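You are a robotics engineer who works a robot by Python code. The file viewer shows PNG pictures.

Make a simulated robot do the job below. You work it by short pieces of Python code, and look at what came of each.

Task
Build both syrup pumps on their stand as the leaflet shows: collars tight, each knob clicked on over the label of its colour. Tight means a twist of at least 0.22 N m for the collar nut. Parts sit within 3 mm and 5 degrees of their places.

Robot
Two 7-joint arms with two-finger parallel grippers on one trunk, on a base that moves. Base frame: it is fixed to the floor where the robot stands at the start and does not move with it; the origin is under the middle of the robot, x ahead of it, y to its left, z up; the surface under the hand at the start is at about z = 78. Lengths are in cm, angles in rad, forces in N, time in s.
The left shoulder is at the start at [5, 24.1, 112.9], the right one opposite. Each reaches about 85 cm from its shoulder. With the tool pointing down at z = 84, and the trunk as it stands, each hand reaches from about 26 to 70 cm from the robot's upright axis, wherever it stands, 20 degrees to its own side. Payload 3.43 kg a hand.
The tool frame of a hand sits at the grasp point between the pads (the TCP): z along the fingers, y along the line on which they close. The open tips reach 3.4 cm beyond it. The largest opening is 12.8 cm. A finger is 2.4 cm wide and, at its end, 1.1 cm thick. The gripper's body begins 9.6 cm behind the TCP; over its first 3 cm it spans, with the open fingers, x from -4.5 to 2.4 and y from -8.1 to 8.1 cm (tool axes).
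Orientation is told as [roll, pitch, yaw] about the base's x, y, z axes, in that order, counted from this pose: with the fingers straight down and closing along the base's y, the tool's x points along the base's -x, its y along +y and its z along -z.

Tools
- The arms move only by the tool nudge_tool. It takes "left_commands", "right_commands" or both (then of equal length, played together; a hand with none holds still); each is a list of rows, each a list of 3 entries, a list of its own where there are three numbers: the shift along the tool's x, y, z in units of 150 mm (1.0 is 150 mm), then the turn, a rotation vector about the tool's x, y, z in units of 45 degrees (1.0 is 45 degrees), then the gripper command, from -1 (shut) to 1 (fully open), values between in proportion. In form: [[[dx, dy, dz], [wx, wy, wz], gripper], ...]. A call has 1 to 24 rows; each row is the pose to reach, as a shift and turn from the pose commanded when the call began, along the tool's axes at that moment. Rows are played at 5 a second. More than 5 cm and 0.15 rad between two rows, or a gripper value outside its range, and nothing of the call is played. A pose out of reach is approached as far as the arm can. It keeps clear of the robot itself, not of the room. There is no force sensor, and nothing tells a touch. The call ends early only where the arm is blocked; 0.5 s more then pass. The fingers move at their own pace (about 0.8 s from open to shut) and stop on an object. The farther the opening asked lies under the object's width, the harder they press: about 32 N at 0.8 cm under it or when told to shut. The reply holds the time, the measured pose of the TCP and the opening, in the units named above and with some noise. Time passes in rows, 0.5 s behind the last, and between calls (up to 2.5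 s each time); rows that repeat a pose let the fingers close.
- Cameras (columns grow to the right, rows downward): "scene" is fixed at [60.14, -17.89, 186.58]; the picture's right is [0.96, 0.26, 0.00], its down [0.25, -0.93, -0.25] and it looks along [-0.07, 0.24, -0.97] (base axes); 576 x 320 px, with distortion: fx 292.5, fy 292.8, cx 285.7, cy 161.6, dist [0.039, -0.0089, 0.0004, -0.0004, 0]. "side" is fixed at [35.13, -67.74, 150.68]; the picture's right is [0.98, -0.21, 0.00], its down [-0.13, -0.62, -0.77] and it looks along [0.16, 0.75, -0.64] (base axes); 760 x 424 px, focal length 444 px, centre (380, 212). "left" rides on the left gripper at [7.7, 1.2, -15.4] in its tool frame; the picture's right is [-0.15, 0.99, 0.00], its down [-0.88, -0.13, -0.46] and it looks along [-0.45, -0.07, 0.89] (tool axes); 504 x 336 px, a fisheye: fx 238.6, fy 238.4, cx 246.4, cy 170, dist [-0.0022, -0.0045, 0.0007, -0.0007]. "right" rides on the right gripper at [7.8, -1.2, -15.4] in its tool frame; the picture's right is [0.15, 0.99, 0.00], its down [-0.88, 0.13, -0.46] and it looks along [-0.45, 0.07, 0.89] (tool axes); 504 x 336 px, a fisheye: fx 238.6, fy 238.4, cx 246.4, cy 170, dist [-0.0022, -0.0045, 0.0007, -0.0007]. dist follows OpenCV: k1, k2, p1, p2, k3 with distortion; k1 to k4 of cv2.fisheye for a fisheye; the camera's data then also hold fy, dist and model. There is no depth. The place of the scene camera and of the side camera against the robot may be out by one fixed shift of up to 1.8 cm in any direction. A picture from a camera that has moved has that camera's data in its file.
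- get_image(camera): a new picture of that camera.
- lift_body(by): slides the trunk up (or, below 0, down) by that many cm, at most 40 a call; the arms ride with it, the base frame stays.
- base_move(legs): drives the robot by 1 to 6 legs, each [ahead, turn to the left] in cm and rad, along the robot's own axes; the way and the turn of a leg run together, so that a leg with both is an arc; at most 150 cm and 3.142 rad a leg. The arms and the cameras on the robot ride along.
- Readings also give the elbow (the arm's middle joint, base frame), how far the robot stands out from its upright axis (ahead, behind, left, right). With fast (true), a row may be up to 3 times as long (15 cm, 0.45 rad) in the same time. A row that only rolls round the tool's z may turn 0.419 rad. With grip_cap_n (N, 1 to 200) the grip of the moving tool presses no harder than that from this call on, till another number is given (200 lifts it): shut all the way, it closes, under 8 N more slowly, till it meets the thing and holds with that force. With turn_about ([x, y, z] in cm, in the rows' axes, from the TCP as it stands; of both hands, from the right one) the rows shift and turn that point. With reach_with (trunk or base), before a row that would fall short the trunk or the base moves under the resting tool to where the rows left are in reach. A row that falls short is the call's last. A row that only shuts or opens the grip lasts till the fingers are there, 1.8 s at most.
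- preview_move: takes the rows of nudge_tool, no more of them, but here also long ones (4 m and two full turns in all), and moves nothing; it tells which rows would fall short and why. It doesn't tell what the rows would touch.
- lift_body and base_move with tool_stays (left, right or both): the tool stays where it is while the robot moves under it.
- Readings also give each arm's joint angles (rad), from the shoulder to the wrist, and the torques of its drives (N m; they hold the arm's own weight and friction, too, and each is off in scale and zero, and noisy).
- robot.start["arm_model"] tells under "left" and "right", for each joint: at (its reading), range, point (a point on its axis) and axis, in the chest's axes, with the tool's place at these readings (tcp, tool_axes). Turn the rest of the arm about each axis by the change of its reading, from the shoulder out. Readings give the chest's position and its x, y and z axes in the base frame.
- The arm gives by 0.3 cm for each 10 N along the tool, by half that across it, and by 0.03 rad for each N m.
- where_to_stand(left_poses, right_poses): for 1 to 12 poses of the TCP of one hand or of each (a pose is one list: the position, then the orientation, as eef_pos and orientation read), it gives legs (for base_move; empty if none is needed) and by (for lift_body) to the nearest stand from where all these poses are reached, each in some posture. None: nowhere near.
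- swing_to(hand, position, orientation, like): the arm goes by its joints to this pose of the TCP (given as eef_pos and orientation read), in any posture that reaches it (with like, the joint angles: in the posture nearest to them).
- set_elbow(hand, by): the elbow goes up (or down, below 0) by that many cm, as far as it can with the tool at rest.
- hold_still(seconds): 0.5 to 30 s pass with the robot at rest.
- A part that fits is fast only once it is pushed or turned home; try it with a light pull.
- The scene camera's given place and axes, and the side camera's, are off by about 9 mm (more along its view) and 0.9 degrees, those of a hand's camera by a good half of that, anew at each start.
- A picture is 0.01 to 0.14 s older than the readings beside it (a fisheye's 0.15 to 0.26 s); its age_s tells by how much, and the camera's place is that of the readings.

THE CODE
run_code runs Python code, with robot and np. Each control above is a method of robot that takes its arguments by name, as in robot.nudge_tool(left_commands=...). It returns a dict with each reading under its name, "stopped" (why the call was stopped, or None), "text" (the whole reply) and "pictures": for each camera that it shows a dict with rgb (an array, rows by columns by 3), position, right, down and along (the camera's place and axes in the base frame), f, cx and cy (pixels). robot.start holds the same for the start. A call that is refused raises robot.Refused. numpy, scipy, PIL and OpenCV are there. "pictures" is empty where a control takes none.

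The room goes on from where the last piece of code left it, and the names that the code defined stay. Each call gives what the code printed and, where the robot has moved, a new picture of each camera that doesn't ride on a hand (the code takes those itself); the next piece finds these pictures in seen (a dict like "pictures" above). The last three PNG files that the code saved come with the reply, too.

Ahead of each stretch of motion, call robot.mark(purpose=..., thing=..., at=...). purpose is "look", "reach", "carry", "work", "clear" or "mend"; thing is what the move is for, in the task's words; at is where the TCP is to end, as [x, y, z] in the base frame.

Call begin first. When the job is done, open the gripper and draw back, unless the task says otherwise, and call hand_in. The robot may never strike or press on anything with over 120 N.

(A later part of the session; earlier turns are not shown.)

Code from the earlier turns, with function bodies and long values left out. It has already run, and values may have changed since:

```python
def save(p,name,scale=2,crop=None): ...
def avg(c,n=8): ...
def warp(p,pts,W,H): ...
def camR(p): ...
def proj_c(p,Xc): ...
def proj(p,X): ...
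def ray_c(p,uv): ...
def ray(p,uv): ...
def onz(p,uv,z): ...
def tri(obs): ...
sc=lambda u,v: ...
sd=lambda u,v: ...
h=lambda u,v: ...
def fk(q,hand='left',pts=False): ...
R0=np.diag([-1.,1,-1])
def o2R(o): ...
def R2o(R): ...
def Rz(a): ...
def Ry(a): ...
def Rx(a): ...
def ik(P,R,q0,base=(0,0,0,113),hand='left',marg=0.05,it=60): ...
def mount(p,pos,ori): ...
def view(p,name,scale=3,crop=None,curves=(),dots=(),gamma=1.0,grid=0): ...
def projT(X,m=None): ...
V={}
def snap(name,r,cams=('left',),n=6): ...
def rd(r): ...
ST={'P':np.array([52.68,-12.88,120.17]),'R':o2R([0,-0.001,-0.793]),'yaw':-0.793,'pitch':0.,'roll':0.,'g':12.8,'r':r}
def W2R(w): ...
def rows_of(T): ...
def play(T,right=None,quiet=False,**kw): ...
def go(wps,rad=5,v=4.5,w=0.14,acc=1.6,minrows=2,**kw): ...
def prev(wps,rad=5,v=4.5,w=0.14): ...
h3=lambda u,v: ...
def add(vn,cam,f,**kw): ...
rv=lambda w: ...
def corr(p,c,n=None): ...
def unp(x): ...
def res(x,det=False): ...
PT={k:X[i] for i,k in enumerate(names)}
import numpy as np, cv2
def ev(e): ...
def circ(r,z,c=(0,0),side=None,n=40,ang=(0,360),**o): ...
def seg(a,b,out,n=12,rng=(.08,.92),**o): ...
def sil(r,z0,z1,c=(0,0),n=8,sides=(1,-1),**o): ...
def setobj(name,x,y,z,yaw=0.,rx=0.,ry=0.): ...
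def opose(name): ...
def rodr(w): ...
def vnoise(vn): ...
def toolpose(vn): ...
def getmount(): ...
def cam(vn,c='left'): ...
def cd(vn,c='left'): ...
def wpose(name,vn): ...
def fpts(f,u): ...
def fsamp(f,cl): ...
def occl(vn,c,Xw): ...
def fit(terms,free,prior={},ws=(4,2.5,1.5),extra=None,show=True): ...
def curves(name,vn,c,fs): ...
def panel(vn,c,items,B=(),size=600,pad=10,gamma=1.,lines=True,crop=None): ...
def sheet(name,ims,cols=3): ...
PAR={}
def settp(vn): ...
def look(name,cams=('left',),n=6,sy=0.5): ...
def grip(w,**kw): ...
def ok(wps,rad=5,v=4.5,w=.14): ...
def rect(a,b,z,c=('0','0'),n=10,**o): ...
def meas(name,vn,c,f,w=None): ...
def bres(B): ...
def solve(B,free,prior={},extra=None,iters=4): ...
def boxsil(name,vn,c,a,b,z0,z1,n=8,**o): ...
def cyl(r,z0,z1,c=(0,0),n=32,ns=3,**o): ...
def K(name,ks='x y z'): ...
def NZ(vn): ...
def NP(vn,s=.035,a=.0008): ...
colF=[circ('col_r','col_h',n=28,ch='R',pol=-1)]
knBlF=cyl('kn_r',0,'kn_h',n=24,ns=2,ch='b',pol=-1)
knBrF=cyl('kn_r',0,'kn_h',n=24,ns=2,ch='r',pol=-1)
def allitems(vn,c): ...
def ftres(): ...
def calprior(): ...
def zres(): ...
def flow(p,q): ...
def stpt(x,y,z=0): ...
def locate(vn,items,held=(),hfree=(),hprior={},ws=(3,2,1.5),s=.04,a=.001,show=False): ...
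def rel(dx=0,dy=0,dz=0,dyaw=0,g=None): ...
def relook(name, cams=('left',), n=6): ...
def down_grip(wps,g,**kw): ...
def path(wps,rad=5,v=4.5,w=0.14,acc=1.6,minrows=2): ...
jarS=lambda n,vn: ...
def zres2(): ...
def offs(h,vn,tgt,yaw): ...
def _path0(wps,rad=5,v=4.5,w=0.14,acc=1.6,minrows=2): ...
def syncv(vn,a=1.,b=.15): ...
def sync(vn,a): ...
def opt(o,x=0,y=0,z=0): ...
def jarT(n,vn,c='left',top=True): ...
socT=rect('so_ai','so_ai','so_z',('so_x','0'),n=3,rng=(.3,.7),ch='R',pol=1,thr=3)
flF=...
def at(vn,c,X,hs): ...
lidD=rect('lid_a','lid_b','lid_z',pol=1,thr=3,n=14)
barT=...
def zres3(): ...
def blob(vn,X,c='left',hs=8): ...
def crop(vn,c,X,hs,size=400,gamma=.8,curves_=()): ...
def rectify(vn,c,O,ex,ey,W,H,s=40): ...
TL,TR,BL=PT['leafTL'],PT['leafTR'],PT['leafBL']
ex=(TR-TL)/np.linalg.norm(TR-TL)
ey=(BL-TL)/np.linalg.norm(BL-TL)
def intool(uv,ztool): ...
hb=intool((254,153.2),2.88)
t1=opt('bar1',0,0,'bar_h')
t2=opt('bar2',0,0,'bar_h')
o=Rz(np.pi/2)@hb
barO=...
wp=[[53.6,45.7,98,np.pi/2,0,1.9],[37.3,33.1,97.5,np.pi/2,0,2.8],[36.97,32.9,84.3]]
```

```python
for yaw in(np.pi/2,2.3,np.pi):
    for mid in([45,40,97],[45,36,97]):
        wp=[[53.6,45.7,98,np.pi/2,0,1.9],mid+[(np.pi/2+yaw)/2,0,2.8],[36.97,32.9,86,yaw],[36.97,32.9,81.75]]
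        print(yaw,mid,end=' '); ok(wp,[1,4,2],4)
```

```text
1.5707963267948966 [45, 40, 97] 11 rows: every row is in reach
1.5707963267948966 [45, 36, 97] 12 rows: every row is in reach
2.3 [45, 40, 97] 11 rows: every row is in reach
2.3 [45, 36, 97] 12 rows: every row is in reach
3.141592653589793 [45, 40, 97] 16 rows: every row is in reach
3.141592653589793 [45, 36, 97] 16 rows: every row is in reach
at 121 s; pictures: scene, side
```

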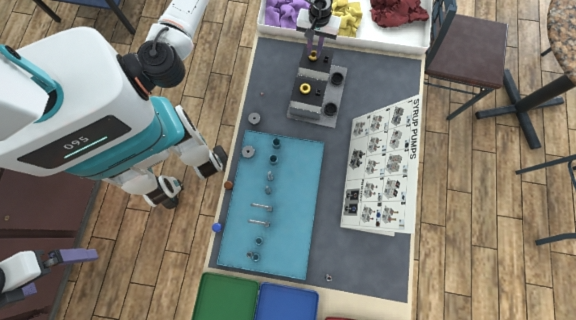

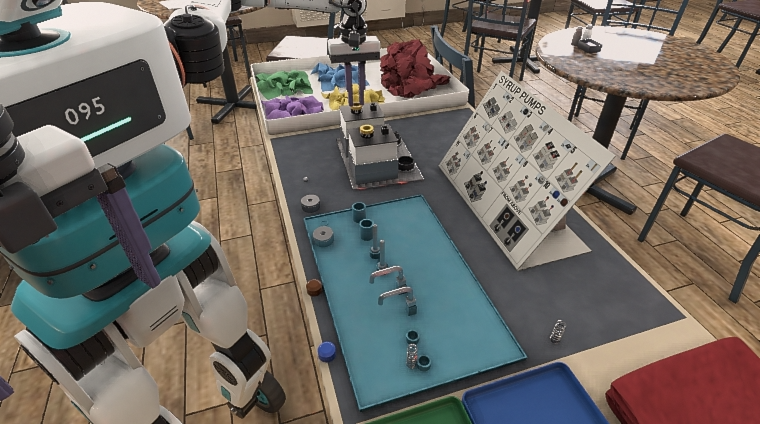

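```python
wp=[[53.6,45.7,98,np.pi/2,0,1.9],[45,39,97,np.pi/2,0,2.8],[37,33,86.5],[36.97,32.9,84]]
if ok(wp,[1,4,1.5],4):
    r=go(wp,rad=[1,4,1.5],v=4); look('g1',('left','side'),sy=0)
    p,u,rr=blob('g1',[36.97,32.9,78.75],hs=12); bB=onz(p,u,78.78); print(bB,rr)
    view(V['g1']['left'],'a.png',3,grid=20,gamma=.8,dots=[u])
```

```text
11 rows: every row is in reach
rows 11 cmd [36.97  32.9   84.     1.571  0.     2.8    0.   ] dev [ 0.12 -0.07 -0.02] [ 0.     0.001 -0.003]
t 123.5 stopped None pos [37.09, 32.83, 83.98] ori [0.001, 0.0, 1.568] grip 2.83 
 q [0.749, 2.295, -2.03, 2.276, -1.946, 0.405, -0.696] tq [-3.36, 8.62, 2.18, 1.32, 0.08, 0.06, -0.08] elb [28.23, 40.31, 135.37] chest [0.01, 0.04, 121.9] base [0.15, 0.01, -0.796]
g1 pose [37.06 32.82 83.94] [0.001 0.    1.567] dev [ 0.09 -0.08 -0.06] [-0.     0.001 -0.003]
[37.115 32.997 78.78 ] 0.5157046853343172
at 124 s; pictures: scene, side, a.png
```

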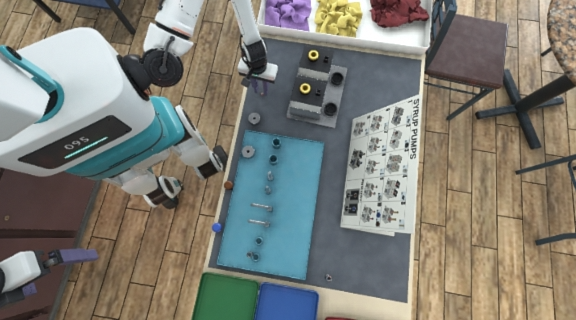

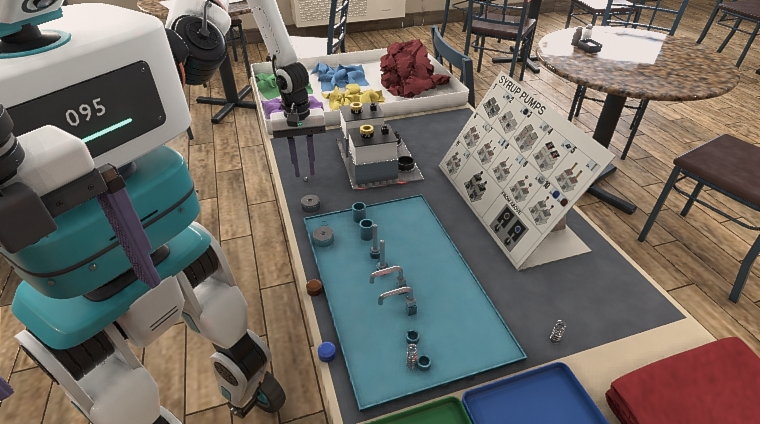

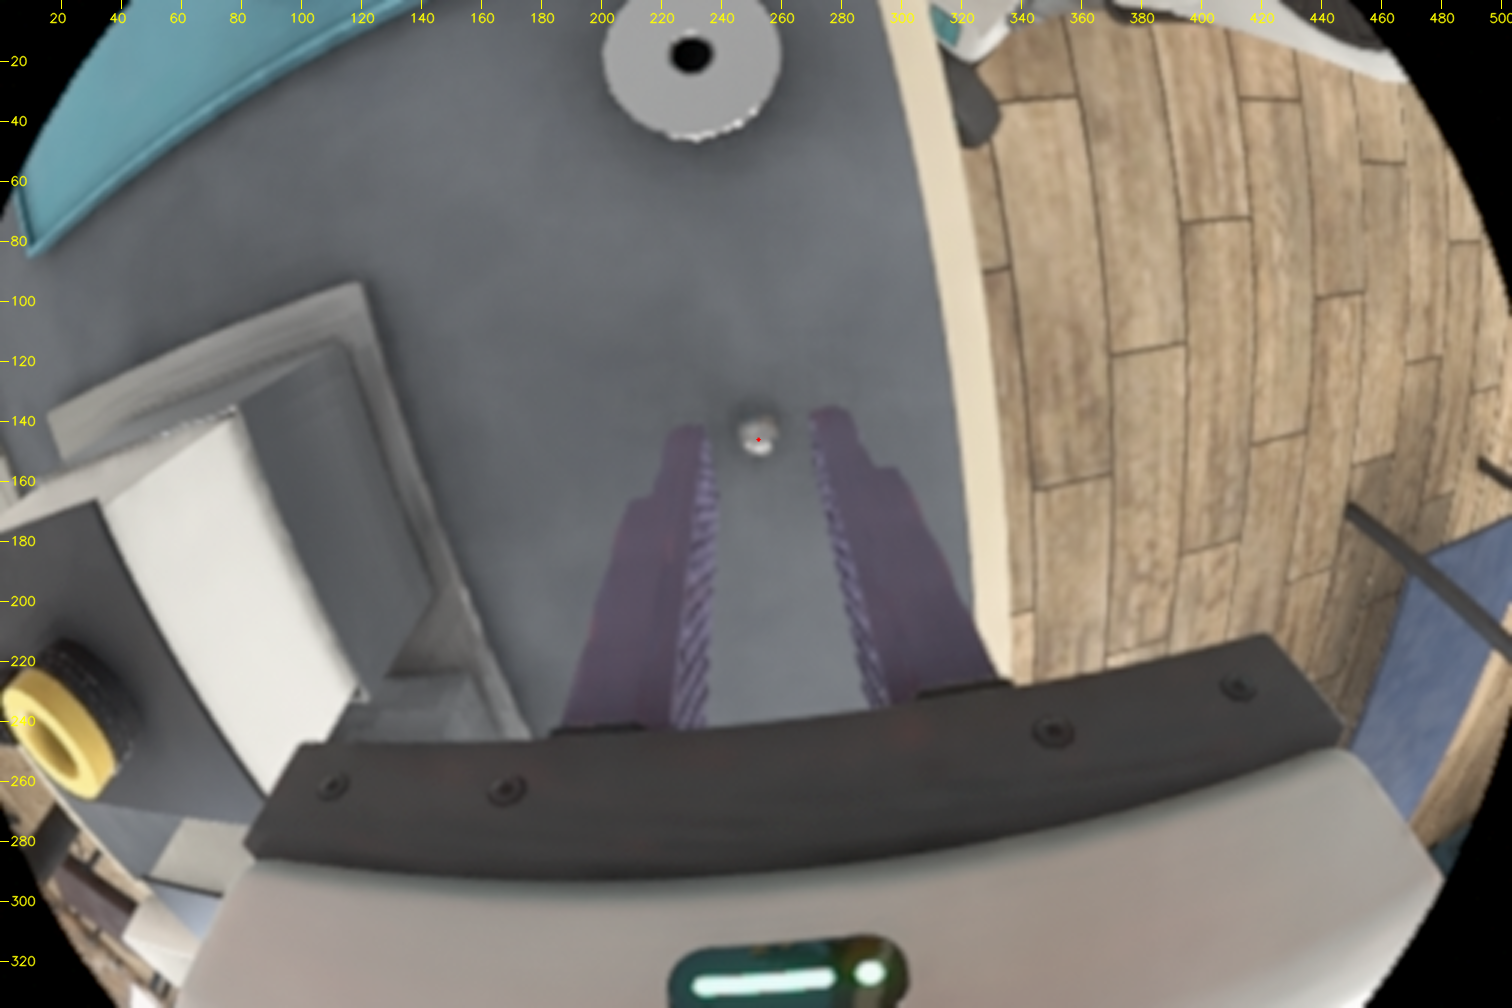

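```python
r=down_grip([[37.0,32.98,81.76]],0.,v=1.5); look('g2',('left',),sy=.5)
wp=[[37.3,33,86.5],[45,32.5,98],[t2[0],t2[1],98],[t2[0],t2[1],96.3]]
if 1.1<r['left_grip_width']<1.45 and ok(wp,[1.5,3,1],4):
    robot.mark(purpose='carry',thing='ball',at=[t2[0],t2[1],96.3])
    r=go(wp,rad=[1.5,3,1],v=4); look('g3',('left','side'),sy=0)
    B=locate('g3',[('lid1',lidD+socT),('lid2',lidD+socT),('bar1',barT),('bar2',barO),('colA',colF)])
    PAR['hball_z']=78.78-V['g2']['TP'][0][2]; PAR['hball_x']=0; d,w=offs('hball','g3',t2,np.pi/2)
    sheet('a.png',[crop('g2','left',wpose('hball','g2')[0],25,600,curves_=curves('hball','g2','left',[circ(.66,0)])),panel('g3','left',[('bar2',flF[:3]),('hball',[circ(.66,0)])],B,size=600,pad=10,gamma=.8)])
```

```text
rows 6 cmd [37.    32.98  81.76   1.571  0.     0.     0.   ] dev [0.04 0.02 0.08] [ 0.     0.001 -0.003]
t 126.6 stopped None pos [37.04, 33.0, 81.84] ori [0.001, 0.0, 1.568] grip 1.21 
 q [0.824, 2.236, -2.112, 2.229, -2.04, 0.408, -0.62] tq [-3.62, 8.12, 2.12, 1.63, -0.05, 0.02, -0.09] elb [29.23, 40.82, 133.34] chest [-0.0, 0.03, 121.9] base [0.15, 0.01, -0.796]
g2 pose [37.07 33.   81.8 ] [ 0.001 -0.     1.568] dev [0.07 0.02 0.04] [ 0.     0.001 -0.003]
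11 rows: every row is in reach
rows 11 cmd [54.095 32.19  96.3    1.571  0.     0.     0.   ] dev [ 0.12 -0.01 -0.06] [-0.002  0.003 -0.003]
t 129.1 stopped None pos [54.21, 32.18, 96.24] ori [0.003, 0.002, 1.568] grip 1.21 
 q [0.586, 2.299, -1.333, 1.911, -1.08, 0.887, -1.265] tq [-0.73, 11.54, 4.34, -0.83, -0.07, -0.08, 0.0] elb [30.97, 38.0, 138.01] chest [-0.0, 0.03, 121.87] base [0.15, 0.01, -0.796]
g3 pose [54.14 32.19 96.29] [0.002 0.001 1.567] dev [ 0.04 -0.   -0.01] [-0.001  0.002 -0.003]
locate g3 n 80 mad 0.27 noise [-0.11  -0.057 -0.01   0.001  0.    -0.001] {}
offset [-0.12  -0.061  0.653] rot [-0.     0.003 -0.004]
at 129 s; pictures: scene, side, a.png
```

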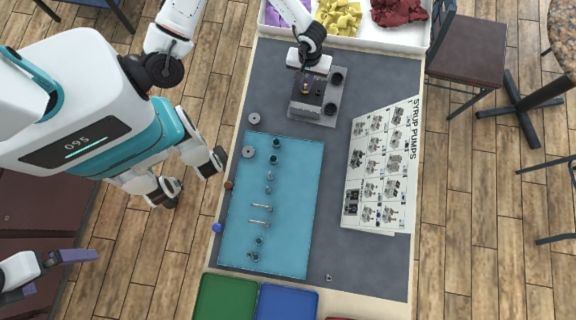

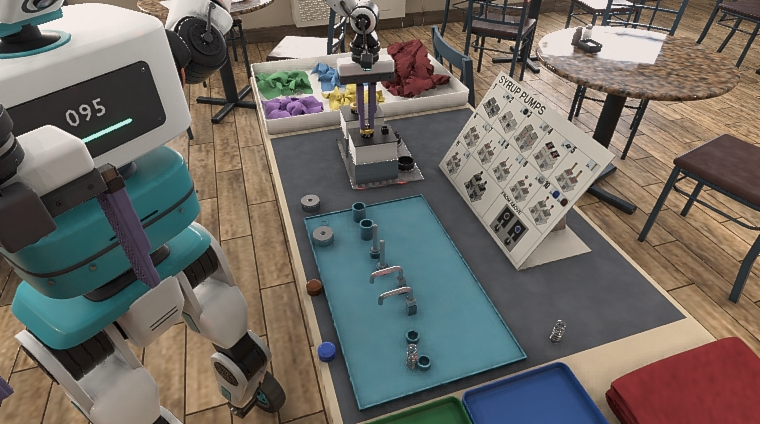

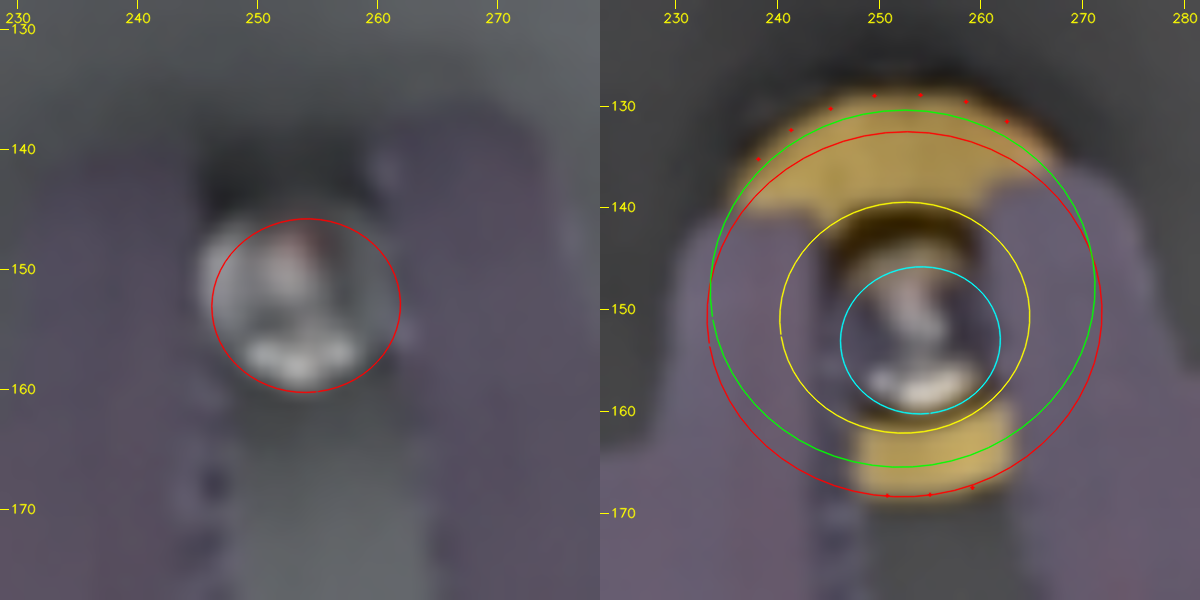

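```python
r=down_grip([rel(.07,.14,-.1)],1.9,v=.6); look('g4',('left','side','scene'),sy=.4)
PAR.update(sp_r=.8,sp_h=4.5); setobj('spB',50.1,-26.7,78.8); setobj('spA',78.0,-27.6,78.1)
spF=cyl('sp_r',0,'sp_h',n=20,ns=8,ch='teal',pol=1,thr=3)
vsB=[('c1','left'),('c2','left'),('d1','left'),('d2','left'),('e1','left'),('g4','side'),('s0','right'),('s2','left')]
B=fit([('spB',v,c,spF) for v,c in vsB],K('spB','x y')+['sp_r','sp_h'],ws=(4,3,2))
vsA=[('g4','side'),('g4','scene'),('s2','left'),('m2','left'),('b1','left'),('b2','left'),('k2','left'),('j2','left')]
sheet('a.png',[panel(v,c,[('spB',spF)],B,size=380,pad=6,gamma=.8) for v,c in vsB]+[panel(v,c,[('spA',spF)],size=380,pad=6,gamma=.8) for v,c in vsA],4)
sheet('b.png',[panel('g4','left',[('bar2',flF[:3])],size=400,pad=30,gamma=.8,lines=0)])
```

```text
rows 3 cmd [54.165 32.33  96.2    1.571  0.     1.9    0.   ] dev [ 0.1  -0.03 -0.12] [ 0.     0.001 -0.003]
t 130.1 stopped None pos [54.26, 32.3, 96.08] ori [0.001, 0.0, 1.568] grip 1.93 
 q [0.586, 2.297, -1.337, 1.906, -1.08, 0.885, -1.269] tq [-0.22, 11.45, 4.4, -1.11, 0.0, 0.03, -0.07] elb [30.97, 38.0, 138.01] chest [0.01, 0.03, 121.86] base [0.15, 0.01, -0.796]
g4 pose [54.22 32.3  96.08] [ 0.001 -0.001  1.568] dev [ 0.06 -0.03 -0.12] [ 0.001  0.001 -0.002]
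n 280 mad 0.41 spB_x=49.949(0.004) spB_y=-27.240(0.004) sp_r=0.869(0.003) sp_h=4.564(0.018)
at 130 s; pictures: scene, side, a.png, b.png
```

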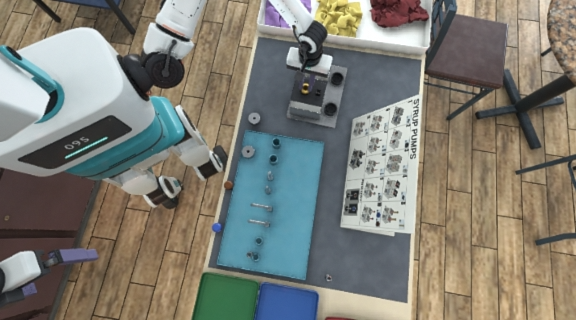

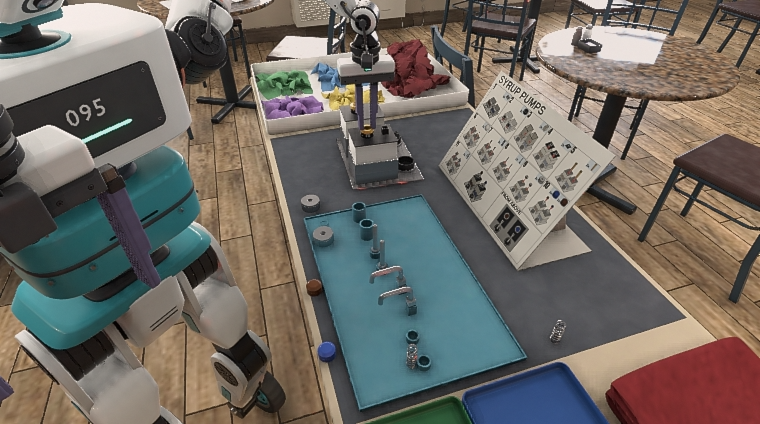

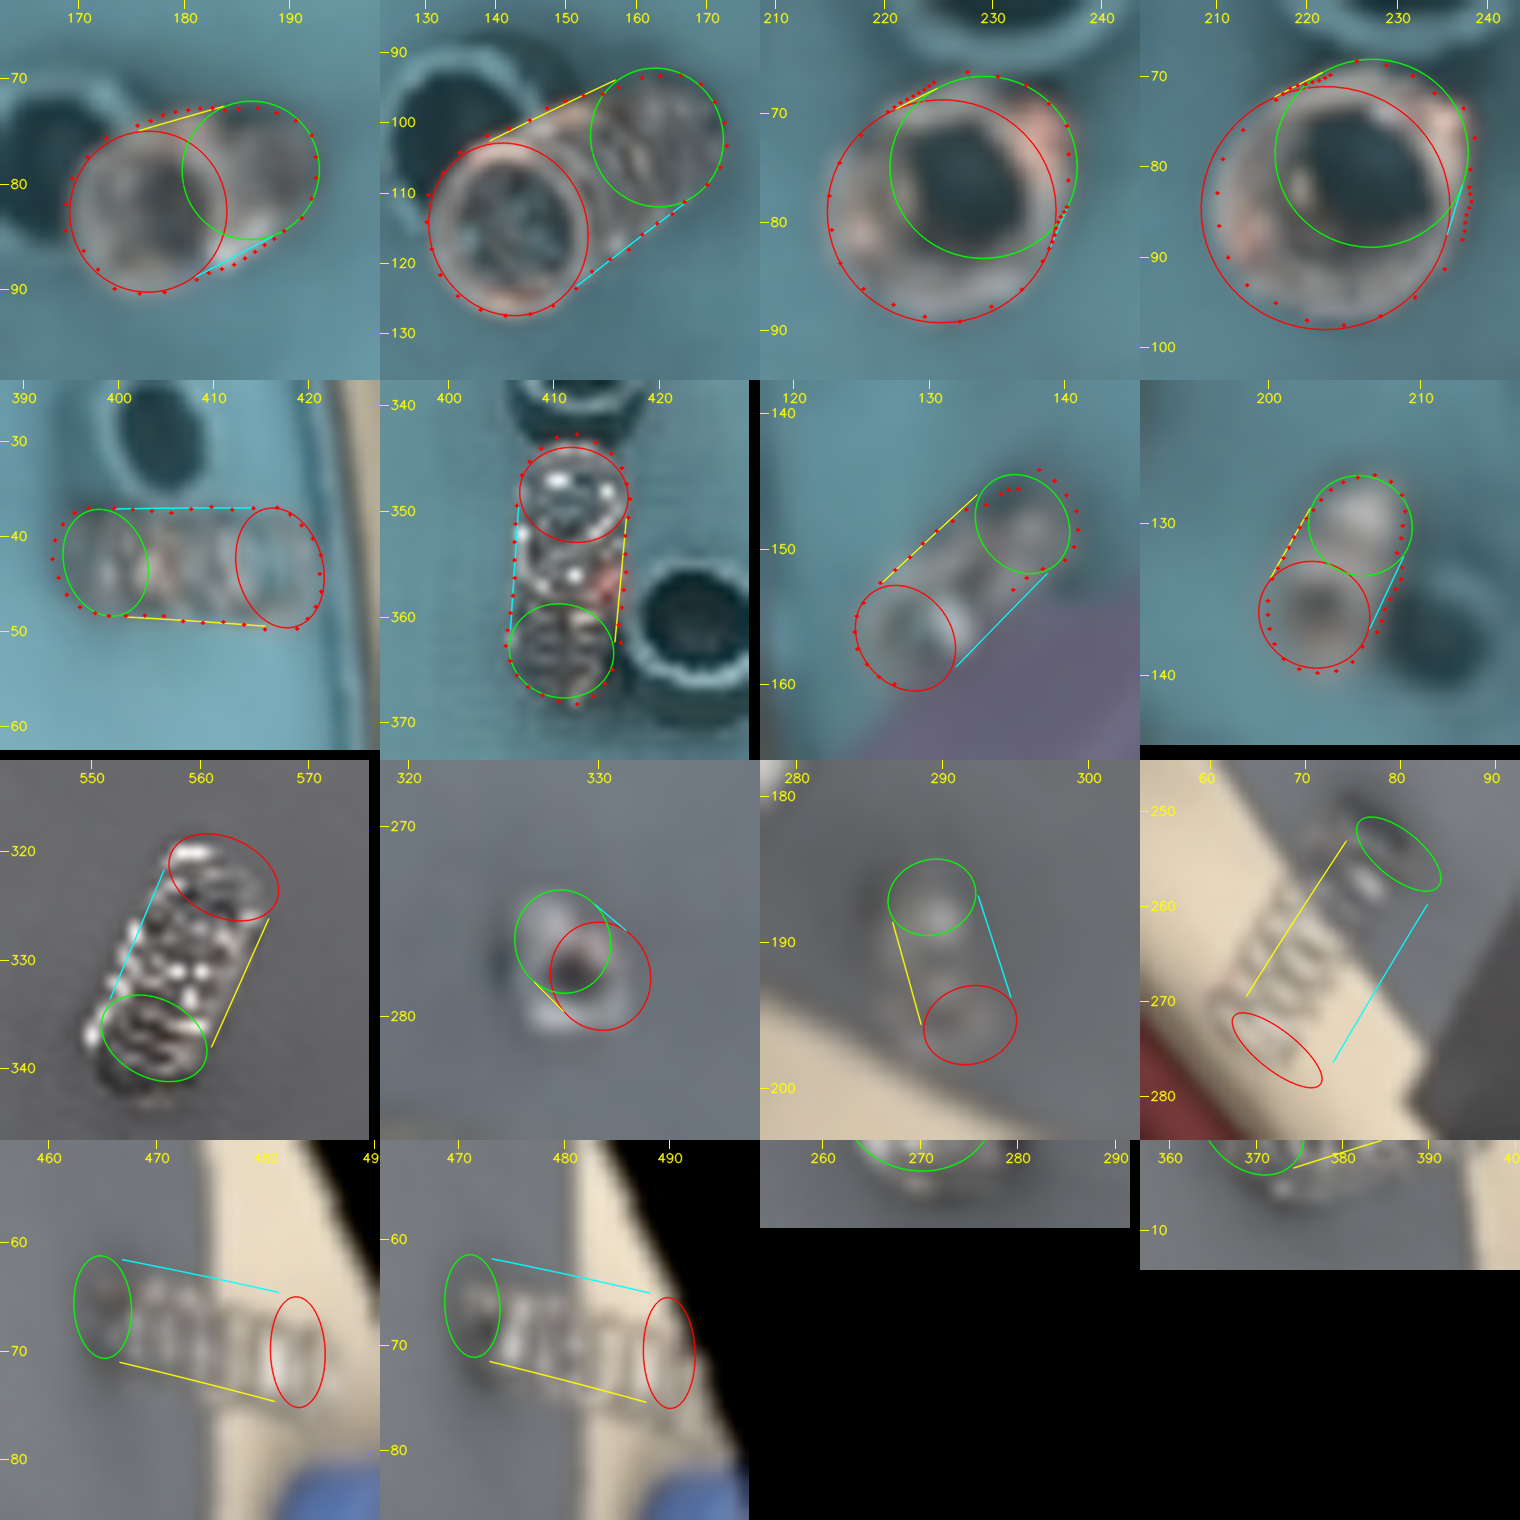

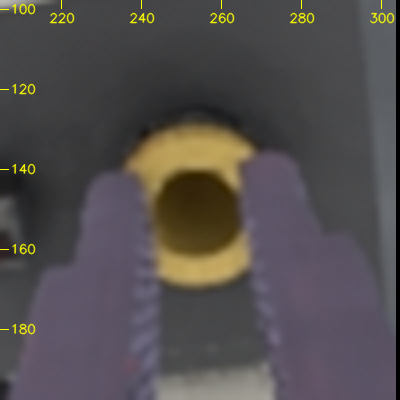

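```python
s=opt('spB')
wp=[[54.2,32,97.8,np.pi/2,0,1.9],[s[0],s[1]+3,95.5,np.pi/2,0,3.2],[s[0],s[1],90],[s[0],s[1],87.6]]
if ok(wp,[1,4,1],4.7):
    robot.mark(purpose='reach',thing='spring',at=[s[0],s[1],85.1])
    r=go(wp,rad=[1,4,1],v=4.7); look('p1',('left','side'),sy=0)
    B=locate('p1',[('spB',spF),('knBl',knBlF),('knBr',knBrF)]); print(toolpose('p1')[0]-ST['P'])
    sheet('a.png',[panel('p1','left',[('spB',spF)],B,size=700,pad=30,gamma=.8,lines=l) for l in(0,1)])
```

```text
18 rows: every row is in reach
rows 18 cmd [ 49.949 -27.24   87.6     1.571   0.      3.2     0.   ] dev [-0.04 -0.05 -0.1 ] [-0.002  0.001 -0.003]
t 135.3 stopped None pos [49.91, -27.29, 87.5] ori [0.001, 0.002, 1.568] grip 3.25 
 q [1.178, 0.459, -1.276, 1.286, -1.939, 1.576, -0.007] tq [15.56, 1.4, 5.8, 3.29, -0.07, -0.13, -0.01] elb [48.3, 2.77, 111.57] chest [-0.01, 0.06, 122.03] base [0.15, 0.01, -0.796]
p1 pose [ 49.92 -27.28  87.47] [0.    0.001 1.567] dev [-0.03 -0.04 -0.13] [-0.001  0.    -0.004]
locate p1 n 64 mad 0.40 noise [ 0.012  0.002  0.058  0.001  0.001 -0.001] {}
[-0.014 -0.038 -0.074]
at 135 s; pictures: scene, side, a.png
```

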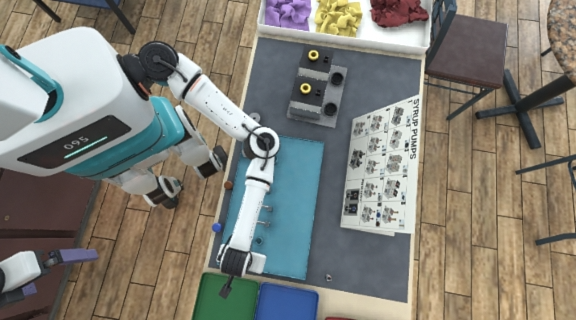

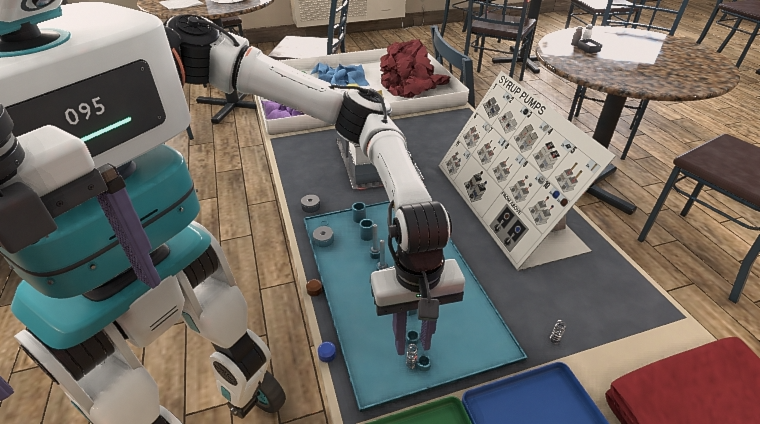

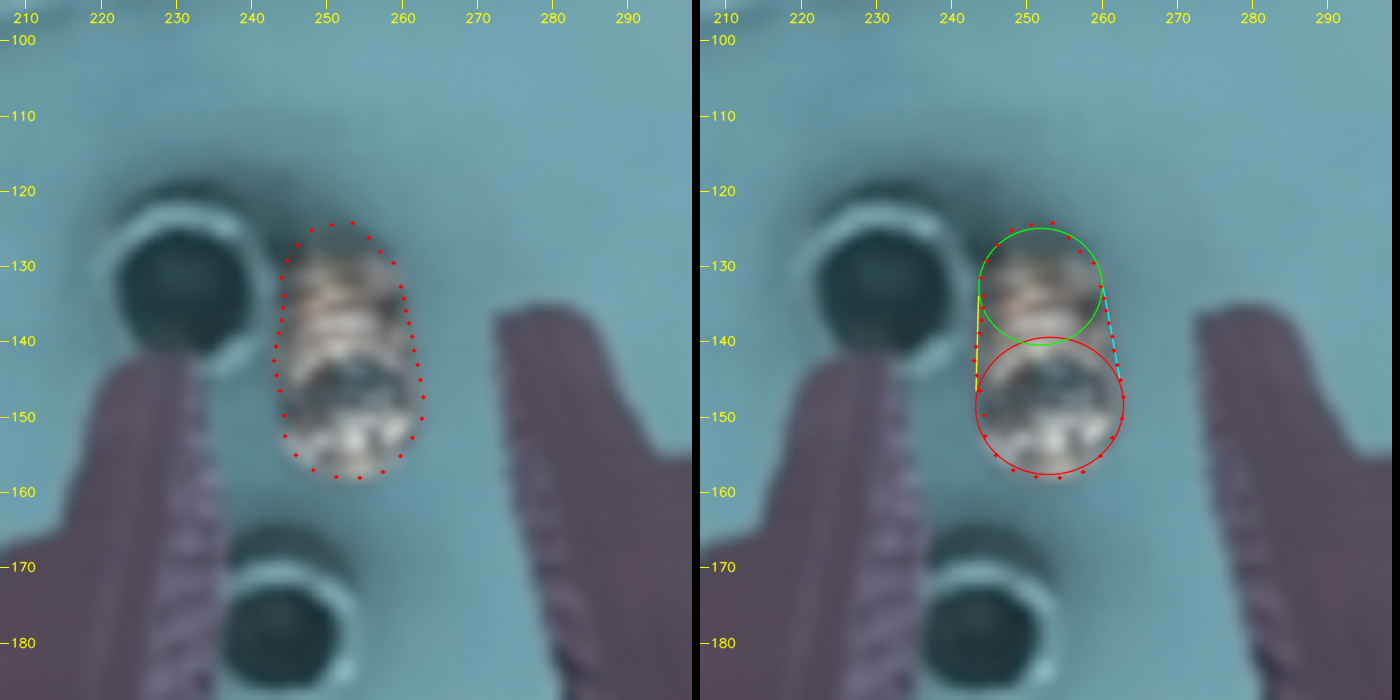

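```python
syncv('p1',1)
r=down_grip([[s[0],s[1],85.1]],0.5,v=1.5); look('p2',sy=0)
B=locate('p2',[('knBl',knBlF),('knBr',knBrF)]); hz=PAR['spB_z']-toolpose('p2')[0][2]; print(hz)
setobj('hsp',0,0,hz); spH=[dict(f,noocc=1) for f in spF[:2]]+[spF[2]]
spH=[dict(spF[0],noocc=1,rel=1,ang=(140,220),n=8),dict(spF[1],noocc=1,rel=1,ang=(-70,70),n=12),spF[2]]
B2=fit([('hsp','p2','left',spH)],K('hsp','x y rx ry'),{'hsp_rx':(0,.01),'hsp_ry':(0,.015)})
o=Rz(np.pi/2)@opt('hsp')
wp=[[s[0],s[1]+.5,99],[t2[0]-o[0],t2[1]-o[1],101.5],[t2[0]-o[0],t2[1]-o[1],t2[2]-hz+.6]]
if 1.4<r['left_grip_width']<1.9 and ok(wp,[6,1],4.6):
    robot.mark(purpose='carry',thing='spring',at=[t2[0],t2[1],96.4])
    r=go(wp,rad=[6,1],v=4.6); look('p3',('left','side'),sy=0)
    B=locate('p3',[('lid1',lidD+socT),('lid2',lidD+socT),('bar1',barT),('bar2',barO[1:]),('colA',colF)]); d,w=offs('hsp','p3',t2,np.pi/2)
    sheet('a.png',[panel('p2','left',[('hsp',spF)],B2,size=520,pad=10,gamma=.8)]+[panel('p3','left',[('bar2',flF[:3]),('hsp',spF)],B,size=520,pad=8,gamma=.8,lines=l) for l in(0,1)])
```

```text
rows 6 cmd [ 49.949 -27.24   85.1     1.571   0.      0.5     0.   ] dev [-0.02  0.05 -0.05] [-0.002 -0.     0.005]
t 137.7 stopped None pos [49.93, -27.19, 85.05] ori [0.0, 0.002, 1.576] grip 1.61 
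 q [1.143, 0.45, -1.29, 1.257, -1.96, 1.529, -0.012] tq [16.06, 0.96, 5.84, 2.81, -0.01, -0.01, -0.06] elb [47.66, 2.74, 110.62] chest [-0.01, 0.06, 122.03] base [0.15, 0.01, -0.796]
p2 pose [ 49.92 -27.15  85.05] [0.    0.001 1.576] dev [-0.03  0.09 -0.05] [-0.001  0.     0.005]
locate p2 n 28 mad 0.57 noise [-0.023  0.028 -0.022 -0.    -0.    -0.   ] {}
-6.223157558798746
n 20 mad 0.20 hsp_x=-0.114(0.016) hsp_y=0.049(0.017) hsp_rx=0.001(0.006) hsp_ry=0.019(0.005)
19 rows: every row is in reach
rows 19 cmd [54.144 32.304 99.429  1.571  0.     0.5    0.   ] dev [ 0.07  0.1  -0.05] [-0.002 -0.     0.005]
t 141.9 stopped None pos [54.21, 32.4, 99.38] ori [0.0, 0.002, 1.576] grip 1.61 
 q [1.21, 2.265, -1.433, 1.913, -1.4, 1.361, -1.126] tq [-1.45, 5.79, 6.5, 0.32, -0.1, -0.04, 0.0] elb [26.63, 43.05, 129.14] chest [-0.01, 0.07, 122.07] base [0.15, 0.01, -0.796]
p3 pose [54.17 32.37 99.34] [0.    0.001 1.576] dev [ 0.02  0.07 -0.09] [-0.001  0.     0.005]
locate p3 n 84 mad 0.22 noise [-0.15  -0.141 -0.038  0.001 -0.    -0.001] {}
offset [-0.128 -0.076  0.477] rot [-0.019  0.002  0.004]
at 142 s; pictures: scene, side, a.png
```

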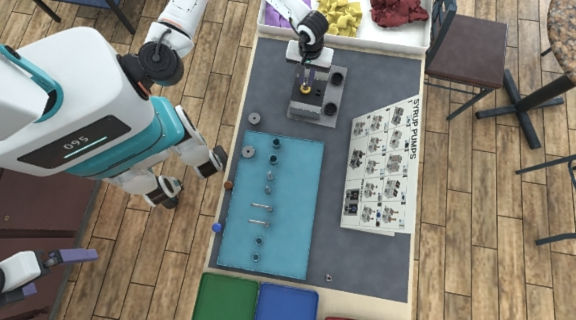

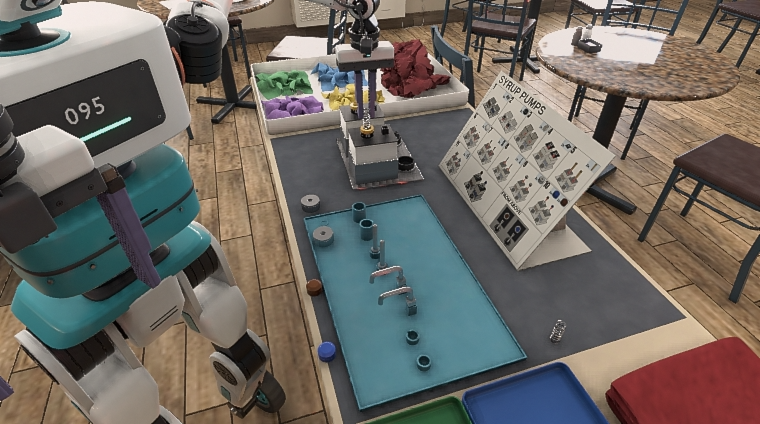

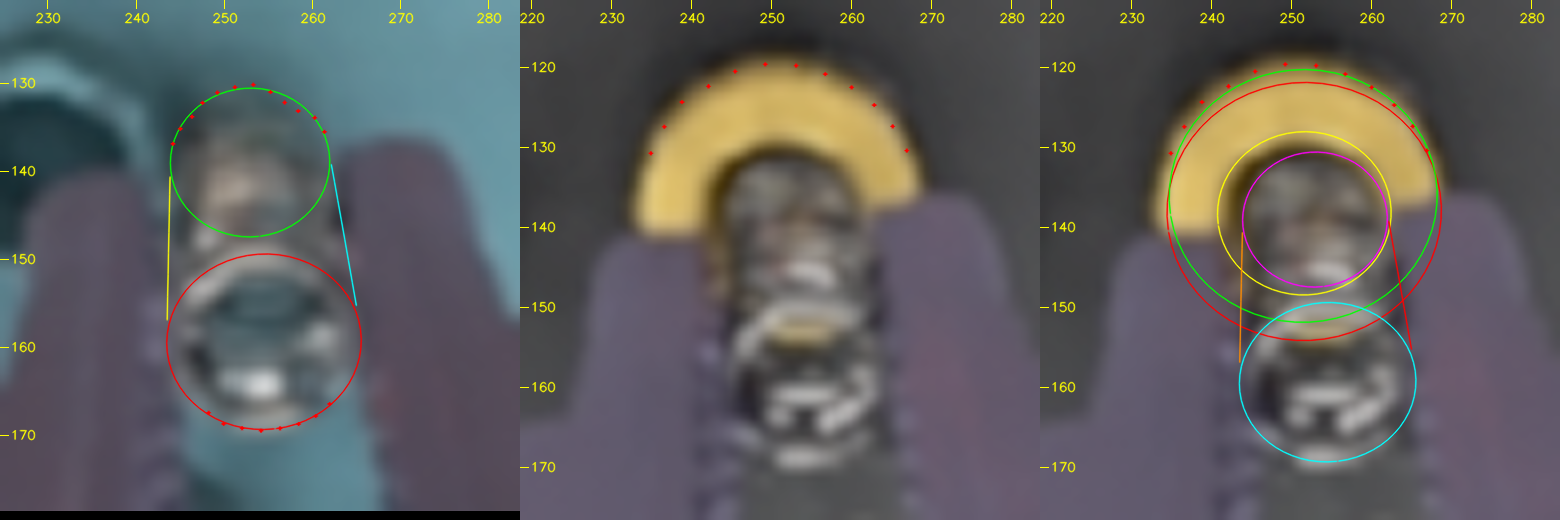

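```python
r=go([rel(.12,.03,-.15),rel(.12,.03,-1.3)],rad=.12,v=.5); look('p4',('left','side'),sy=0)
dz=V['p4']['TP'][0][2]-ST['P'][2]
sheet('a.png',[panel('p4','left',[('bar2',flF[:3]),('hsp',spF)],size=520,pad=8,gamma=.8,lines=l) for l in(0,1)]+[crop('p4','side',t2+[0,0,2],16,520)])
```

```text
rows 6 cmd [54.264 32.334 98.129  1.571  0.     0.5    0.   ] dev [-0.01 -0.02  0.07] [-0.002 -0.     0.005]
t 143.2 stopped None pos [54.25, 32.31, 98.2] ori [0.0, 0.002, 1.576] grip 1.61 
 q [1.21, 2.253, -1.466, 1.908, -1.412, 1.33, -1.124] tq [-1.81, 5.36, 6.51, 0.21, -0.03, 0.01, -0.09] elb [26.87, 42.92, 128.68] chest [-0.01, 0.06, 122.07] base [0.15, 0.01, -0.796]
p4 pose [54.24 32.35 98.18] [0.    0.002 1.576] dev [-0.03  0.01  0.05] [-0.002  0.     0.005]
at 143 s; pictures: scene, side, a.png
```

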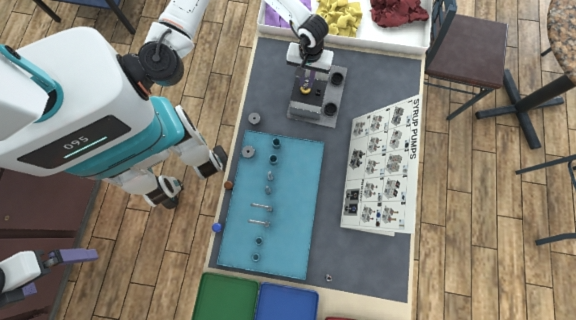

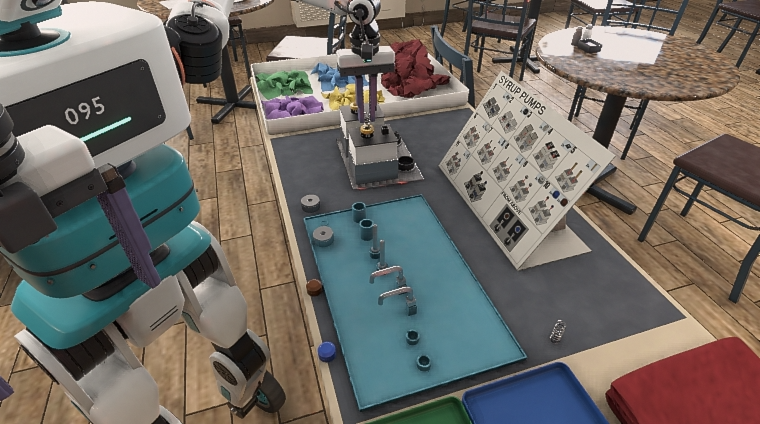

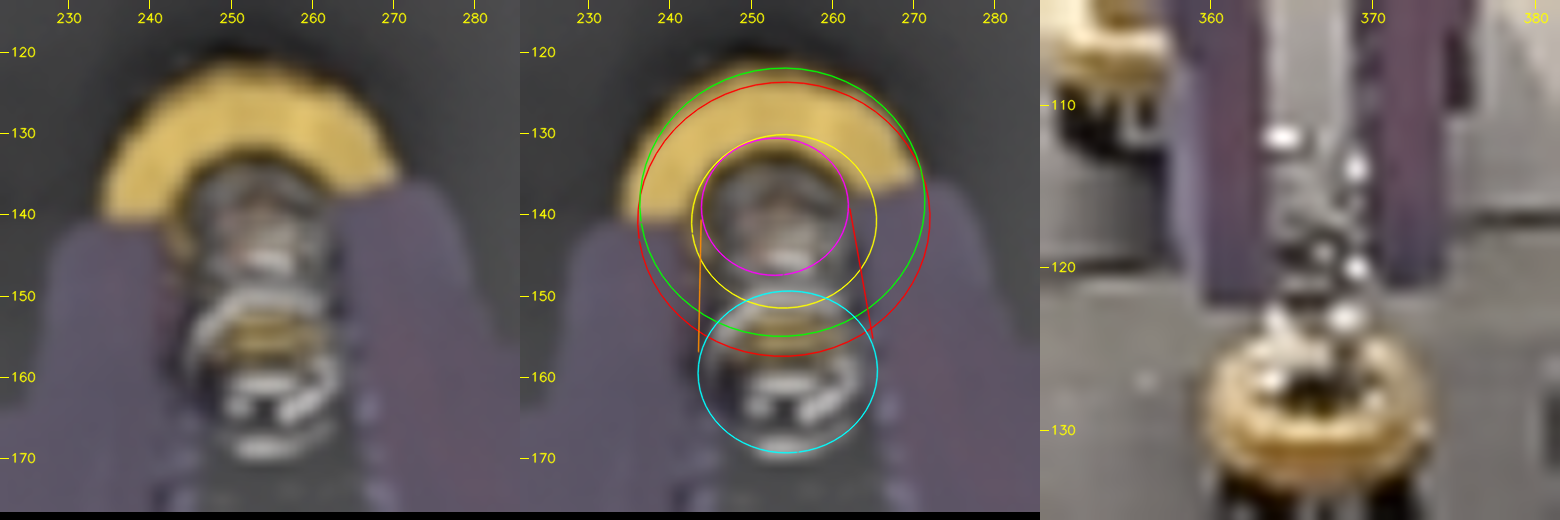

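```python
r=down_grip([rel(0,-.03,96.35-ST['P'][2])],2.6,v=1.2); look('p5',('left','side'),sy=.4)
setobj('spA',77.6,-27.9,78.11)
def tcp_for(G,yaw,pitch,dz=2.3,dx=0.):
    R=o2R([0,pitch,yaw]); return np.array(G)-R@np.array([dx,0,dz])
for pit in(.5,.6,.7):
    g=tcp_for(opt('spA',0,0,4.0),2.515,pit)
    wp=[[54.3,32,98.3,np.pi/2,0,2.6],[g[0]-3,g[1]+6,95,2.45,pit*.95,3.2],[g[0],g[1],g[2]+4,2.515,pit],[g[0],g[1],g[2]]]
    print(pit,g,end=' '); ok(wp,[1,4,1],4.7)
sheet('a.png',[panel('p5','left',[('bar2',flF[:3])],size=500,pad=20,gamma=.8,lines=0),crop('p5','side',t2+[0,0,2],16,500)])
```

```text
rows 6 cmd [54.264 32.304 96.35   1.571  0.     2.6    0.   ] dev [-0.    0.1   0.09] [-0.002 -0.     0.005]
t 144.9 stopped None pos [54.26, 32.4, 96.44] ori [0.0, 0.002, 1.576] grip 2.63 
 q [1.208, 2.241, -1.508, 1.908, -1.428, 1.286, -1.119] tq [-1.96, 5.89, 6.24, 0.02, -0.05, 0.03, -0.08] elb [27.29, 42.95, 128.16] chest [-0.04, 0.1, 121.73] base [0.15, 0.01, -0.796]
p5 pose [54.2  32.31 96.37] [-0.     0.002  1.576] dev [-0.07  0.    0.02] [-0.002 -0.     0.005]
0.5 [ 76.707 -27.253  84.128] 19 rows: every row is in reach
0.6 [ 76.548 -27.138  84.008] 19 rows: every row is in reach
0.7 [ 76.4   -27.031  83.869] 19 rows: every row is in reach
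at 145 s; pictures: scene, side, a.png
```

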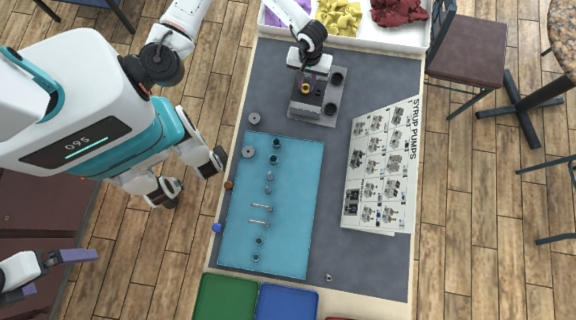

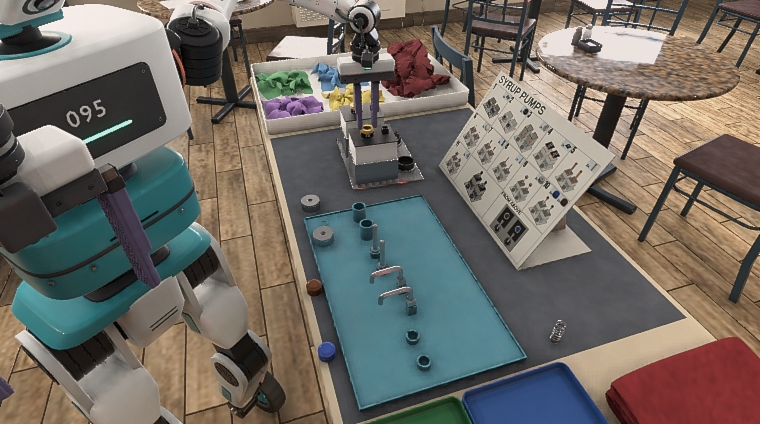

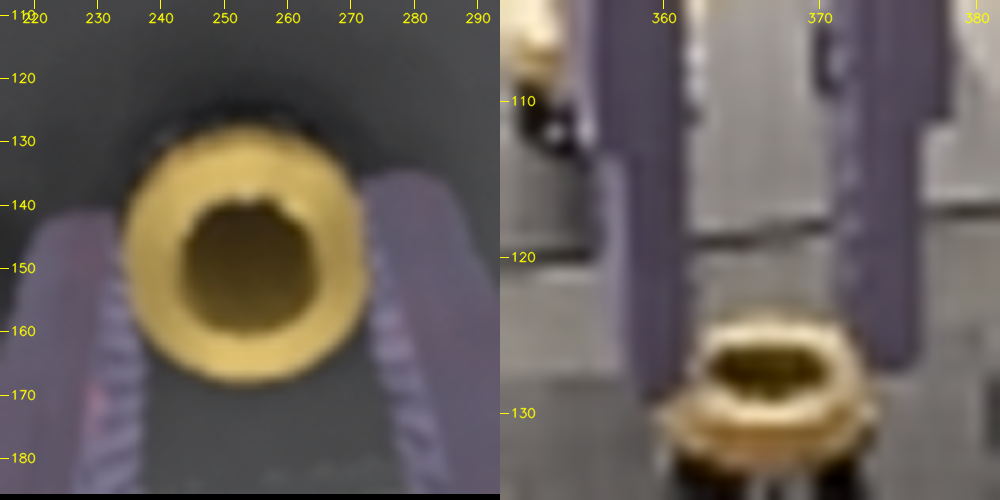

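```python
pit=.6; g=tcp_for(opt('spA',0,0,4.0),2.515,pit)
wp=[[54.3,32,98.3,np.pi/2,0,2.6],[g[0]-3,g[1]+6,94,2.45,pit*.95,3.4],[g[0],g[1],g[2]+5.5,2.515,pit],[g[0],g[1],g[2]+3.2]]
robot.mark(purpose='reach',thing='spring',at=[float(x) for x in g])
r=go(wp,rad=[1,4,1],v=4.7); look('q1',('left','side'),sy=0)
sheet('a.png',[panel('q1','left',[('spA',spF)],size=520,pad=20,gamma=.8,lines=l) for l in(0,1)]+[panel('q1','side',[('spA',spF)],size=520,pad=10,gamma=.8)])
view(V['q1']['left'],'b.png',2.5,grid=20)
```

```text
rows 18 cmd [ 76.548 -27.138  87.208   2.515   0.6     3.4     0.   ] dev [ 0.19  0.1  -0.07] [ 0.003 -0.002 -0.   ]
t 149.4 stopped None pos [76.74, -27.04, 87.14] ori [-0.005, 0.6, 2.512] grip 3.43 
 q [1.229, 0.555, -1.381, 0.808, -2.094, 0.841, 0.553] tq [17.23, 2.51, 4.95, 2.15, -0.18, -0.68, -0.14] elb [49.12, 4.98, 112.81] chest [-0.0, 0.06, 121.57] base [0.15, 0.01, -0.796]
q1 pose [ 76.68 -26.97  87.1 ] [-0.003  0.599  2.511] dev [ 0.13  0.17 -0.11] [ 0.003 -0.001 -0.002]
at 149 s; pictures: scene, side, a.png, b.png
```

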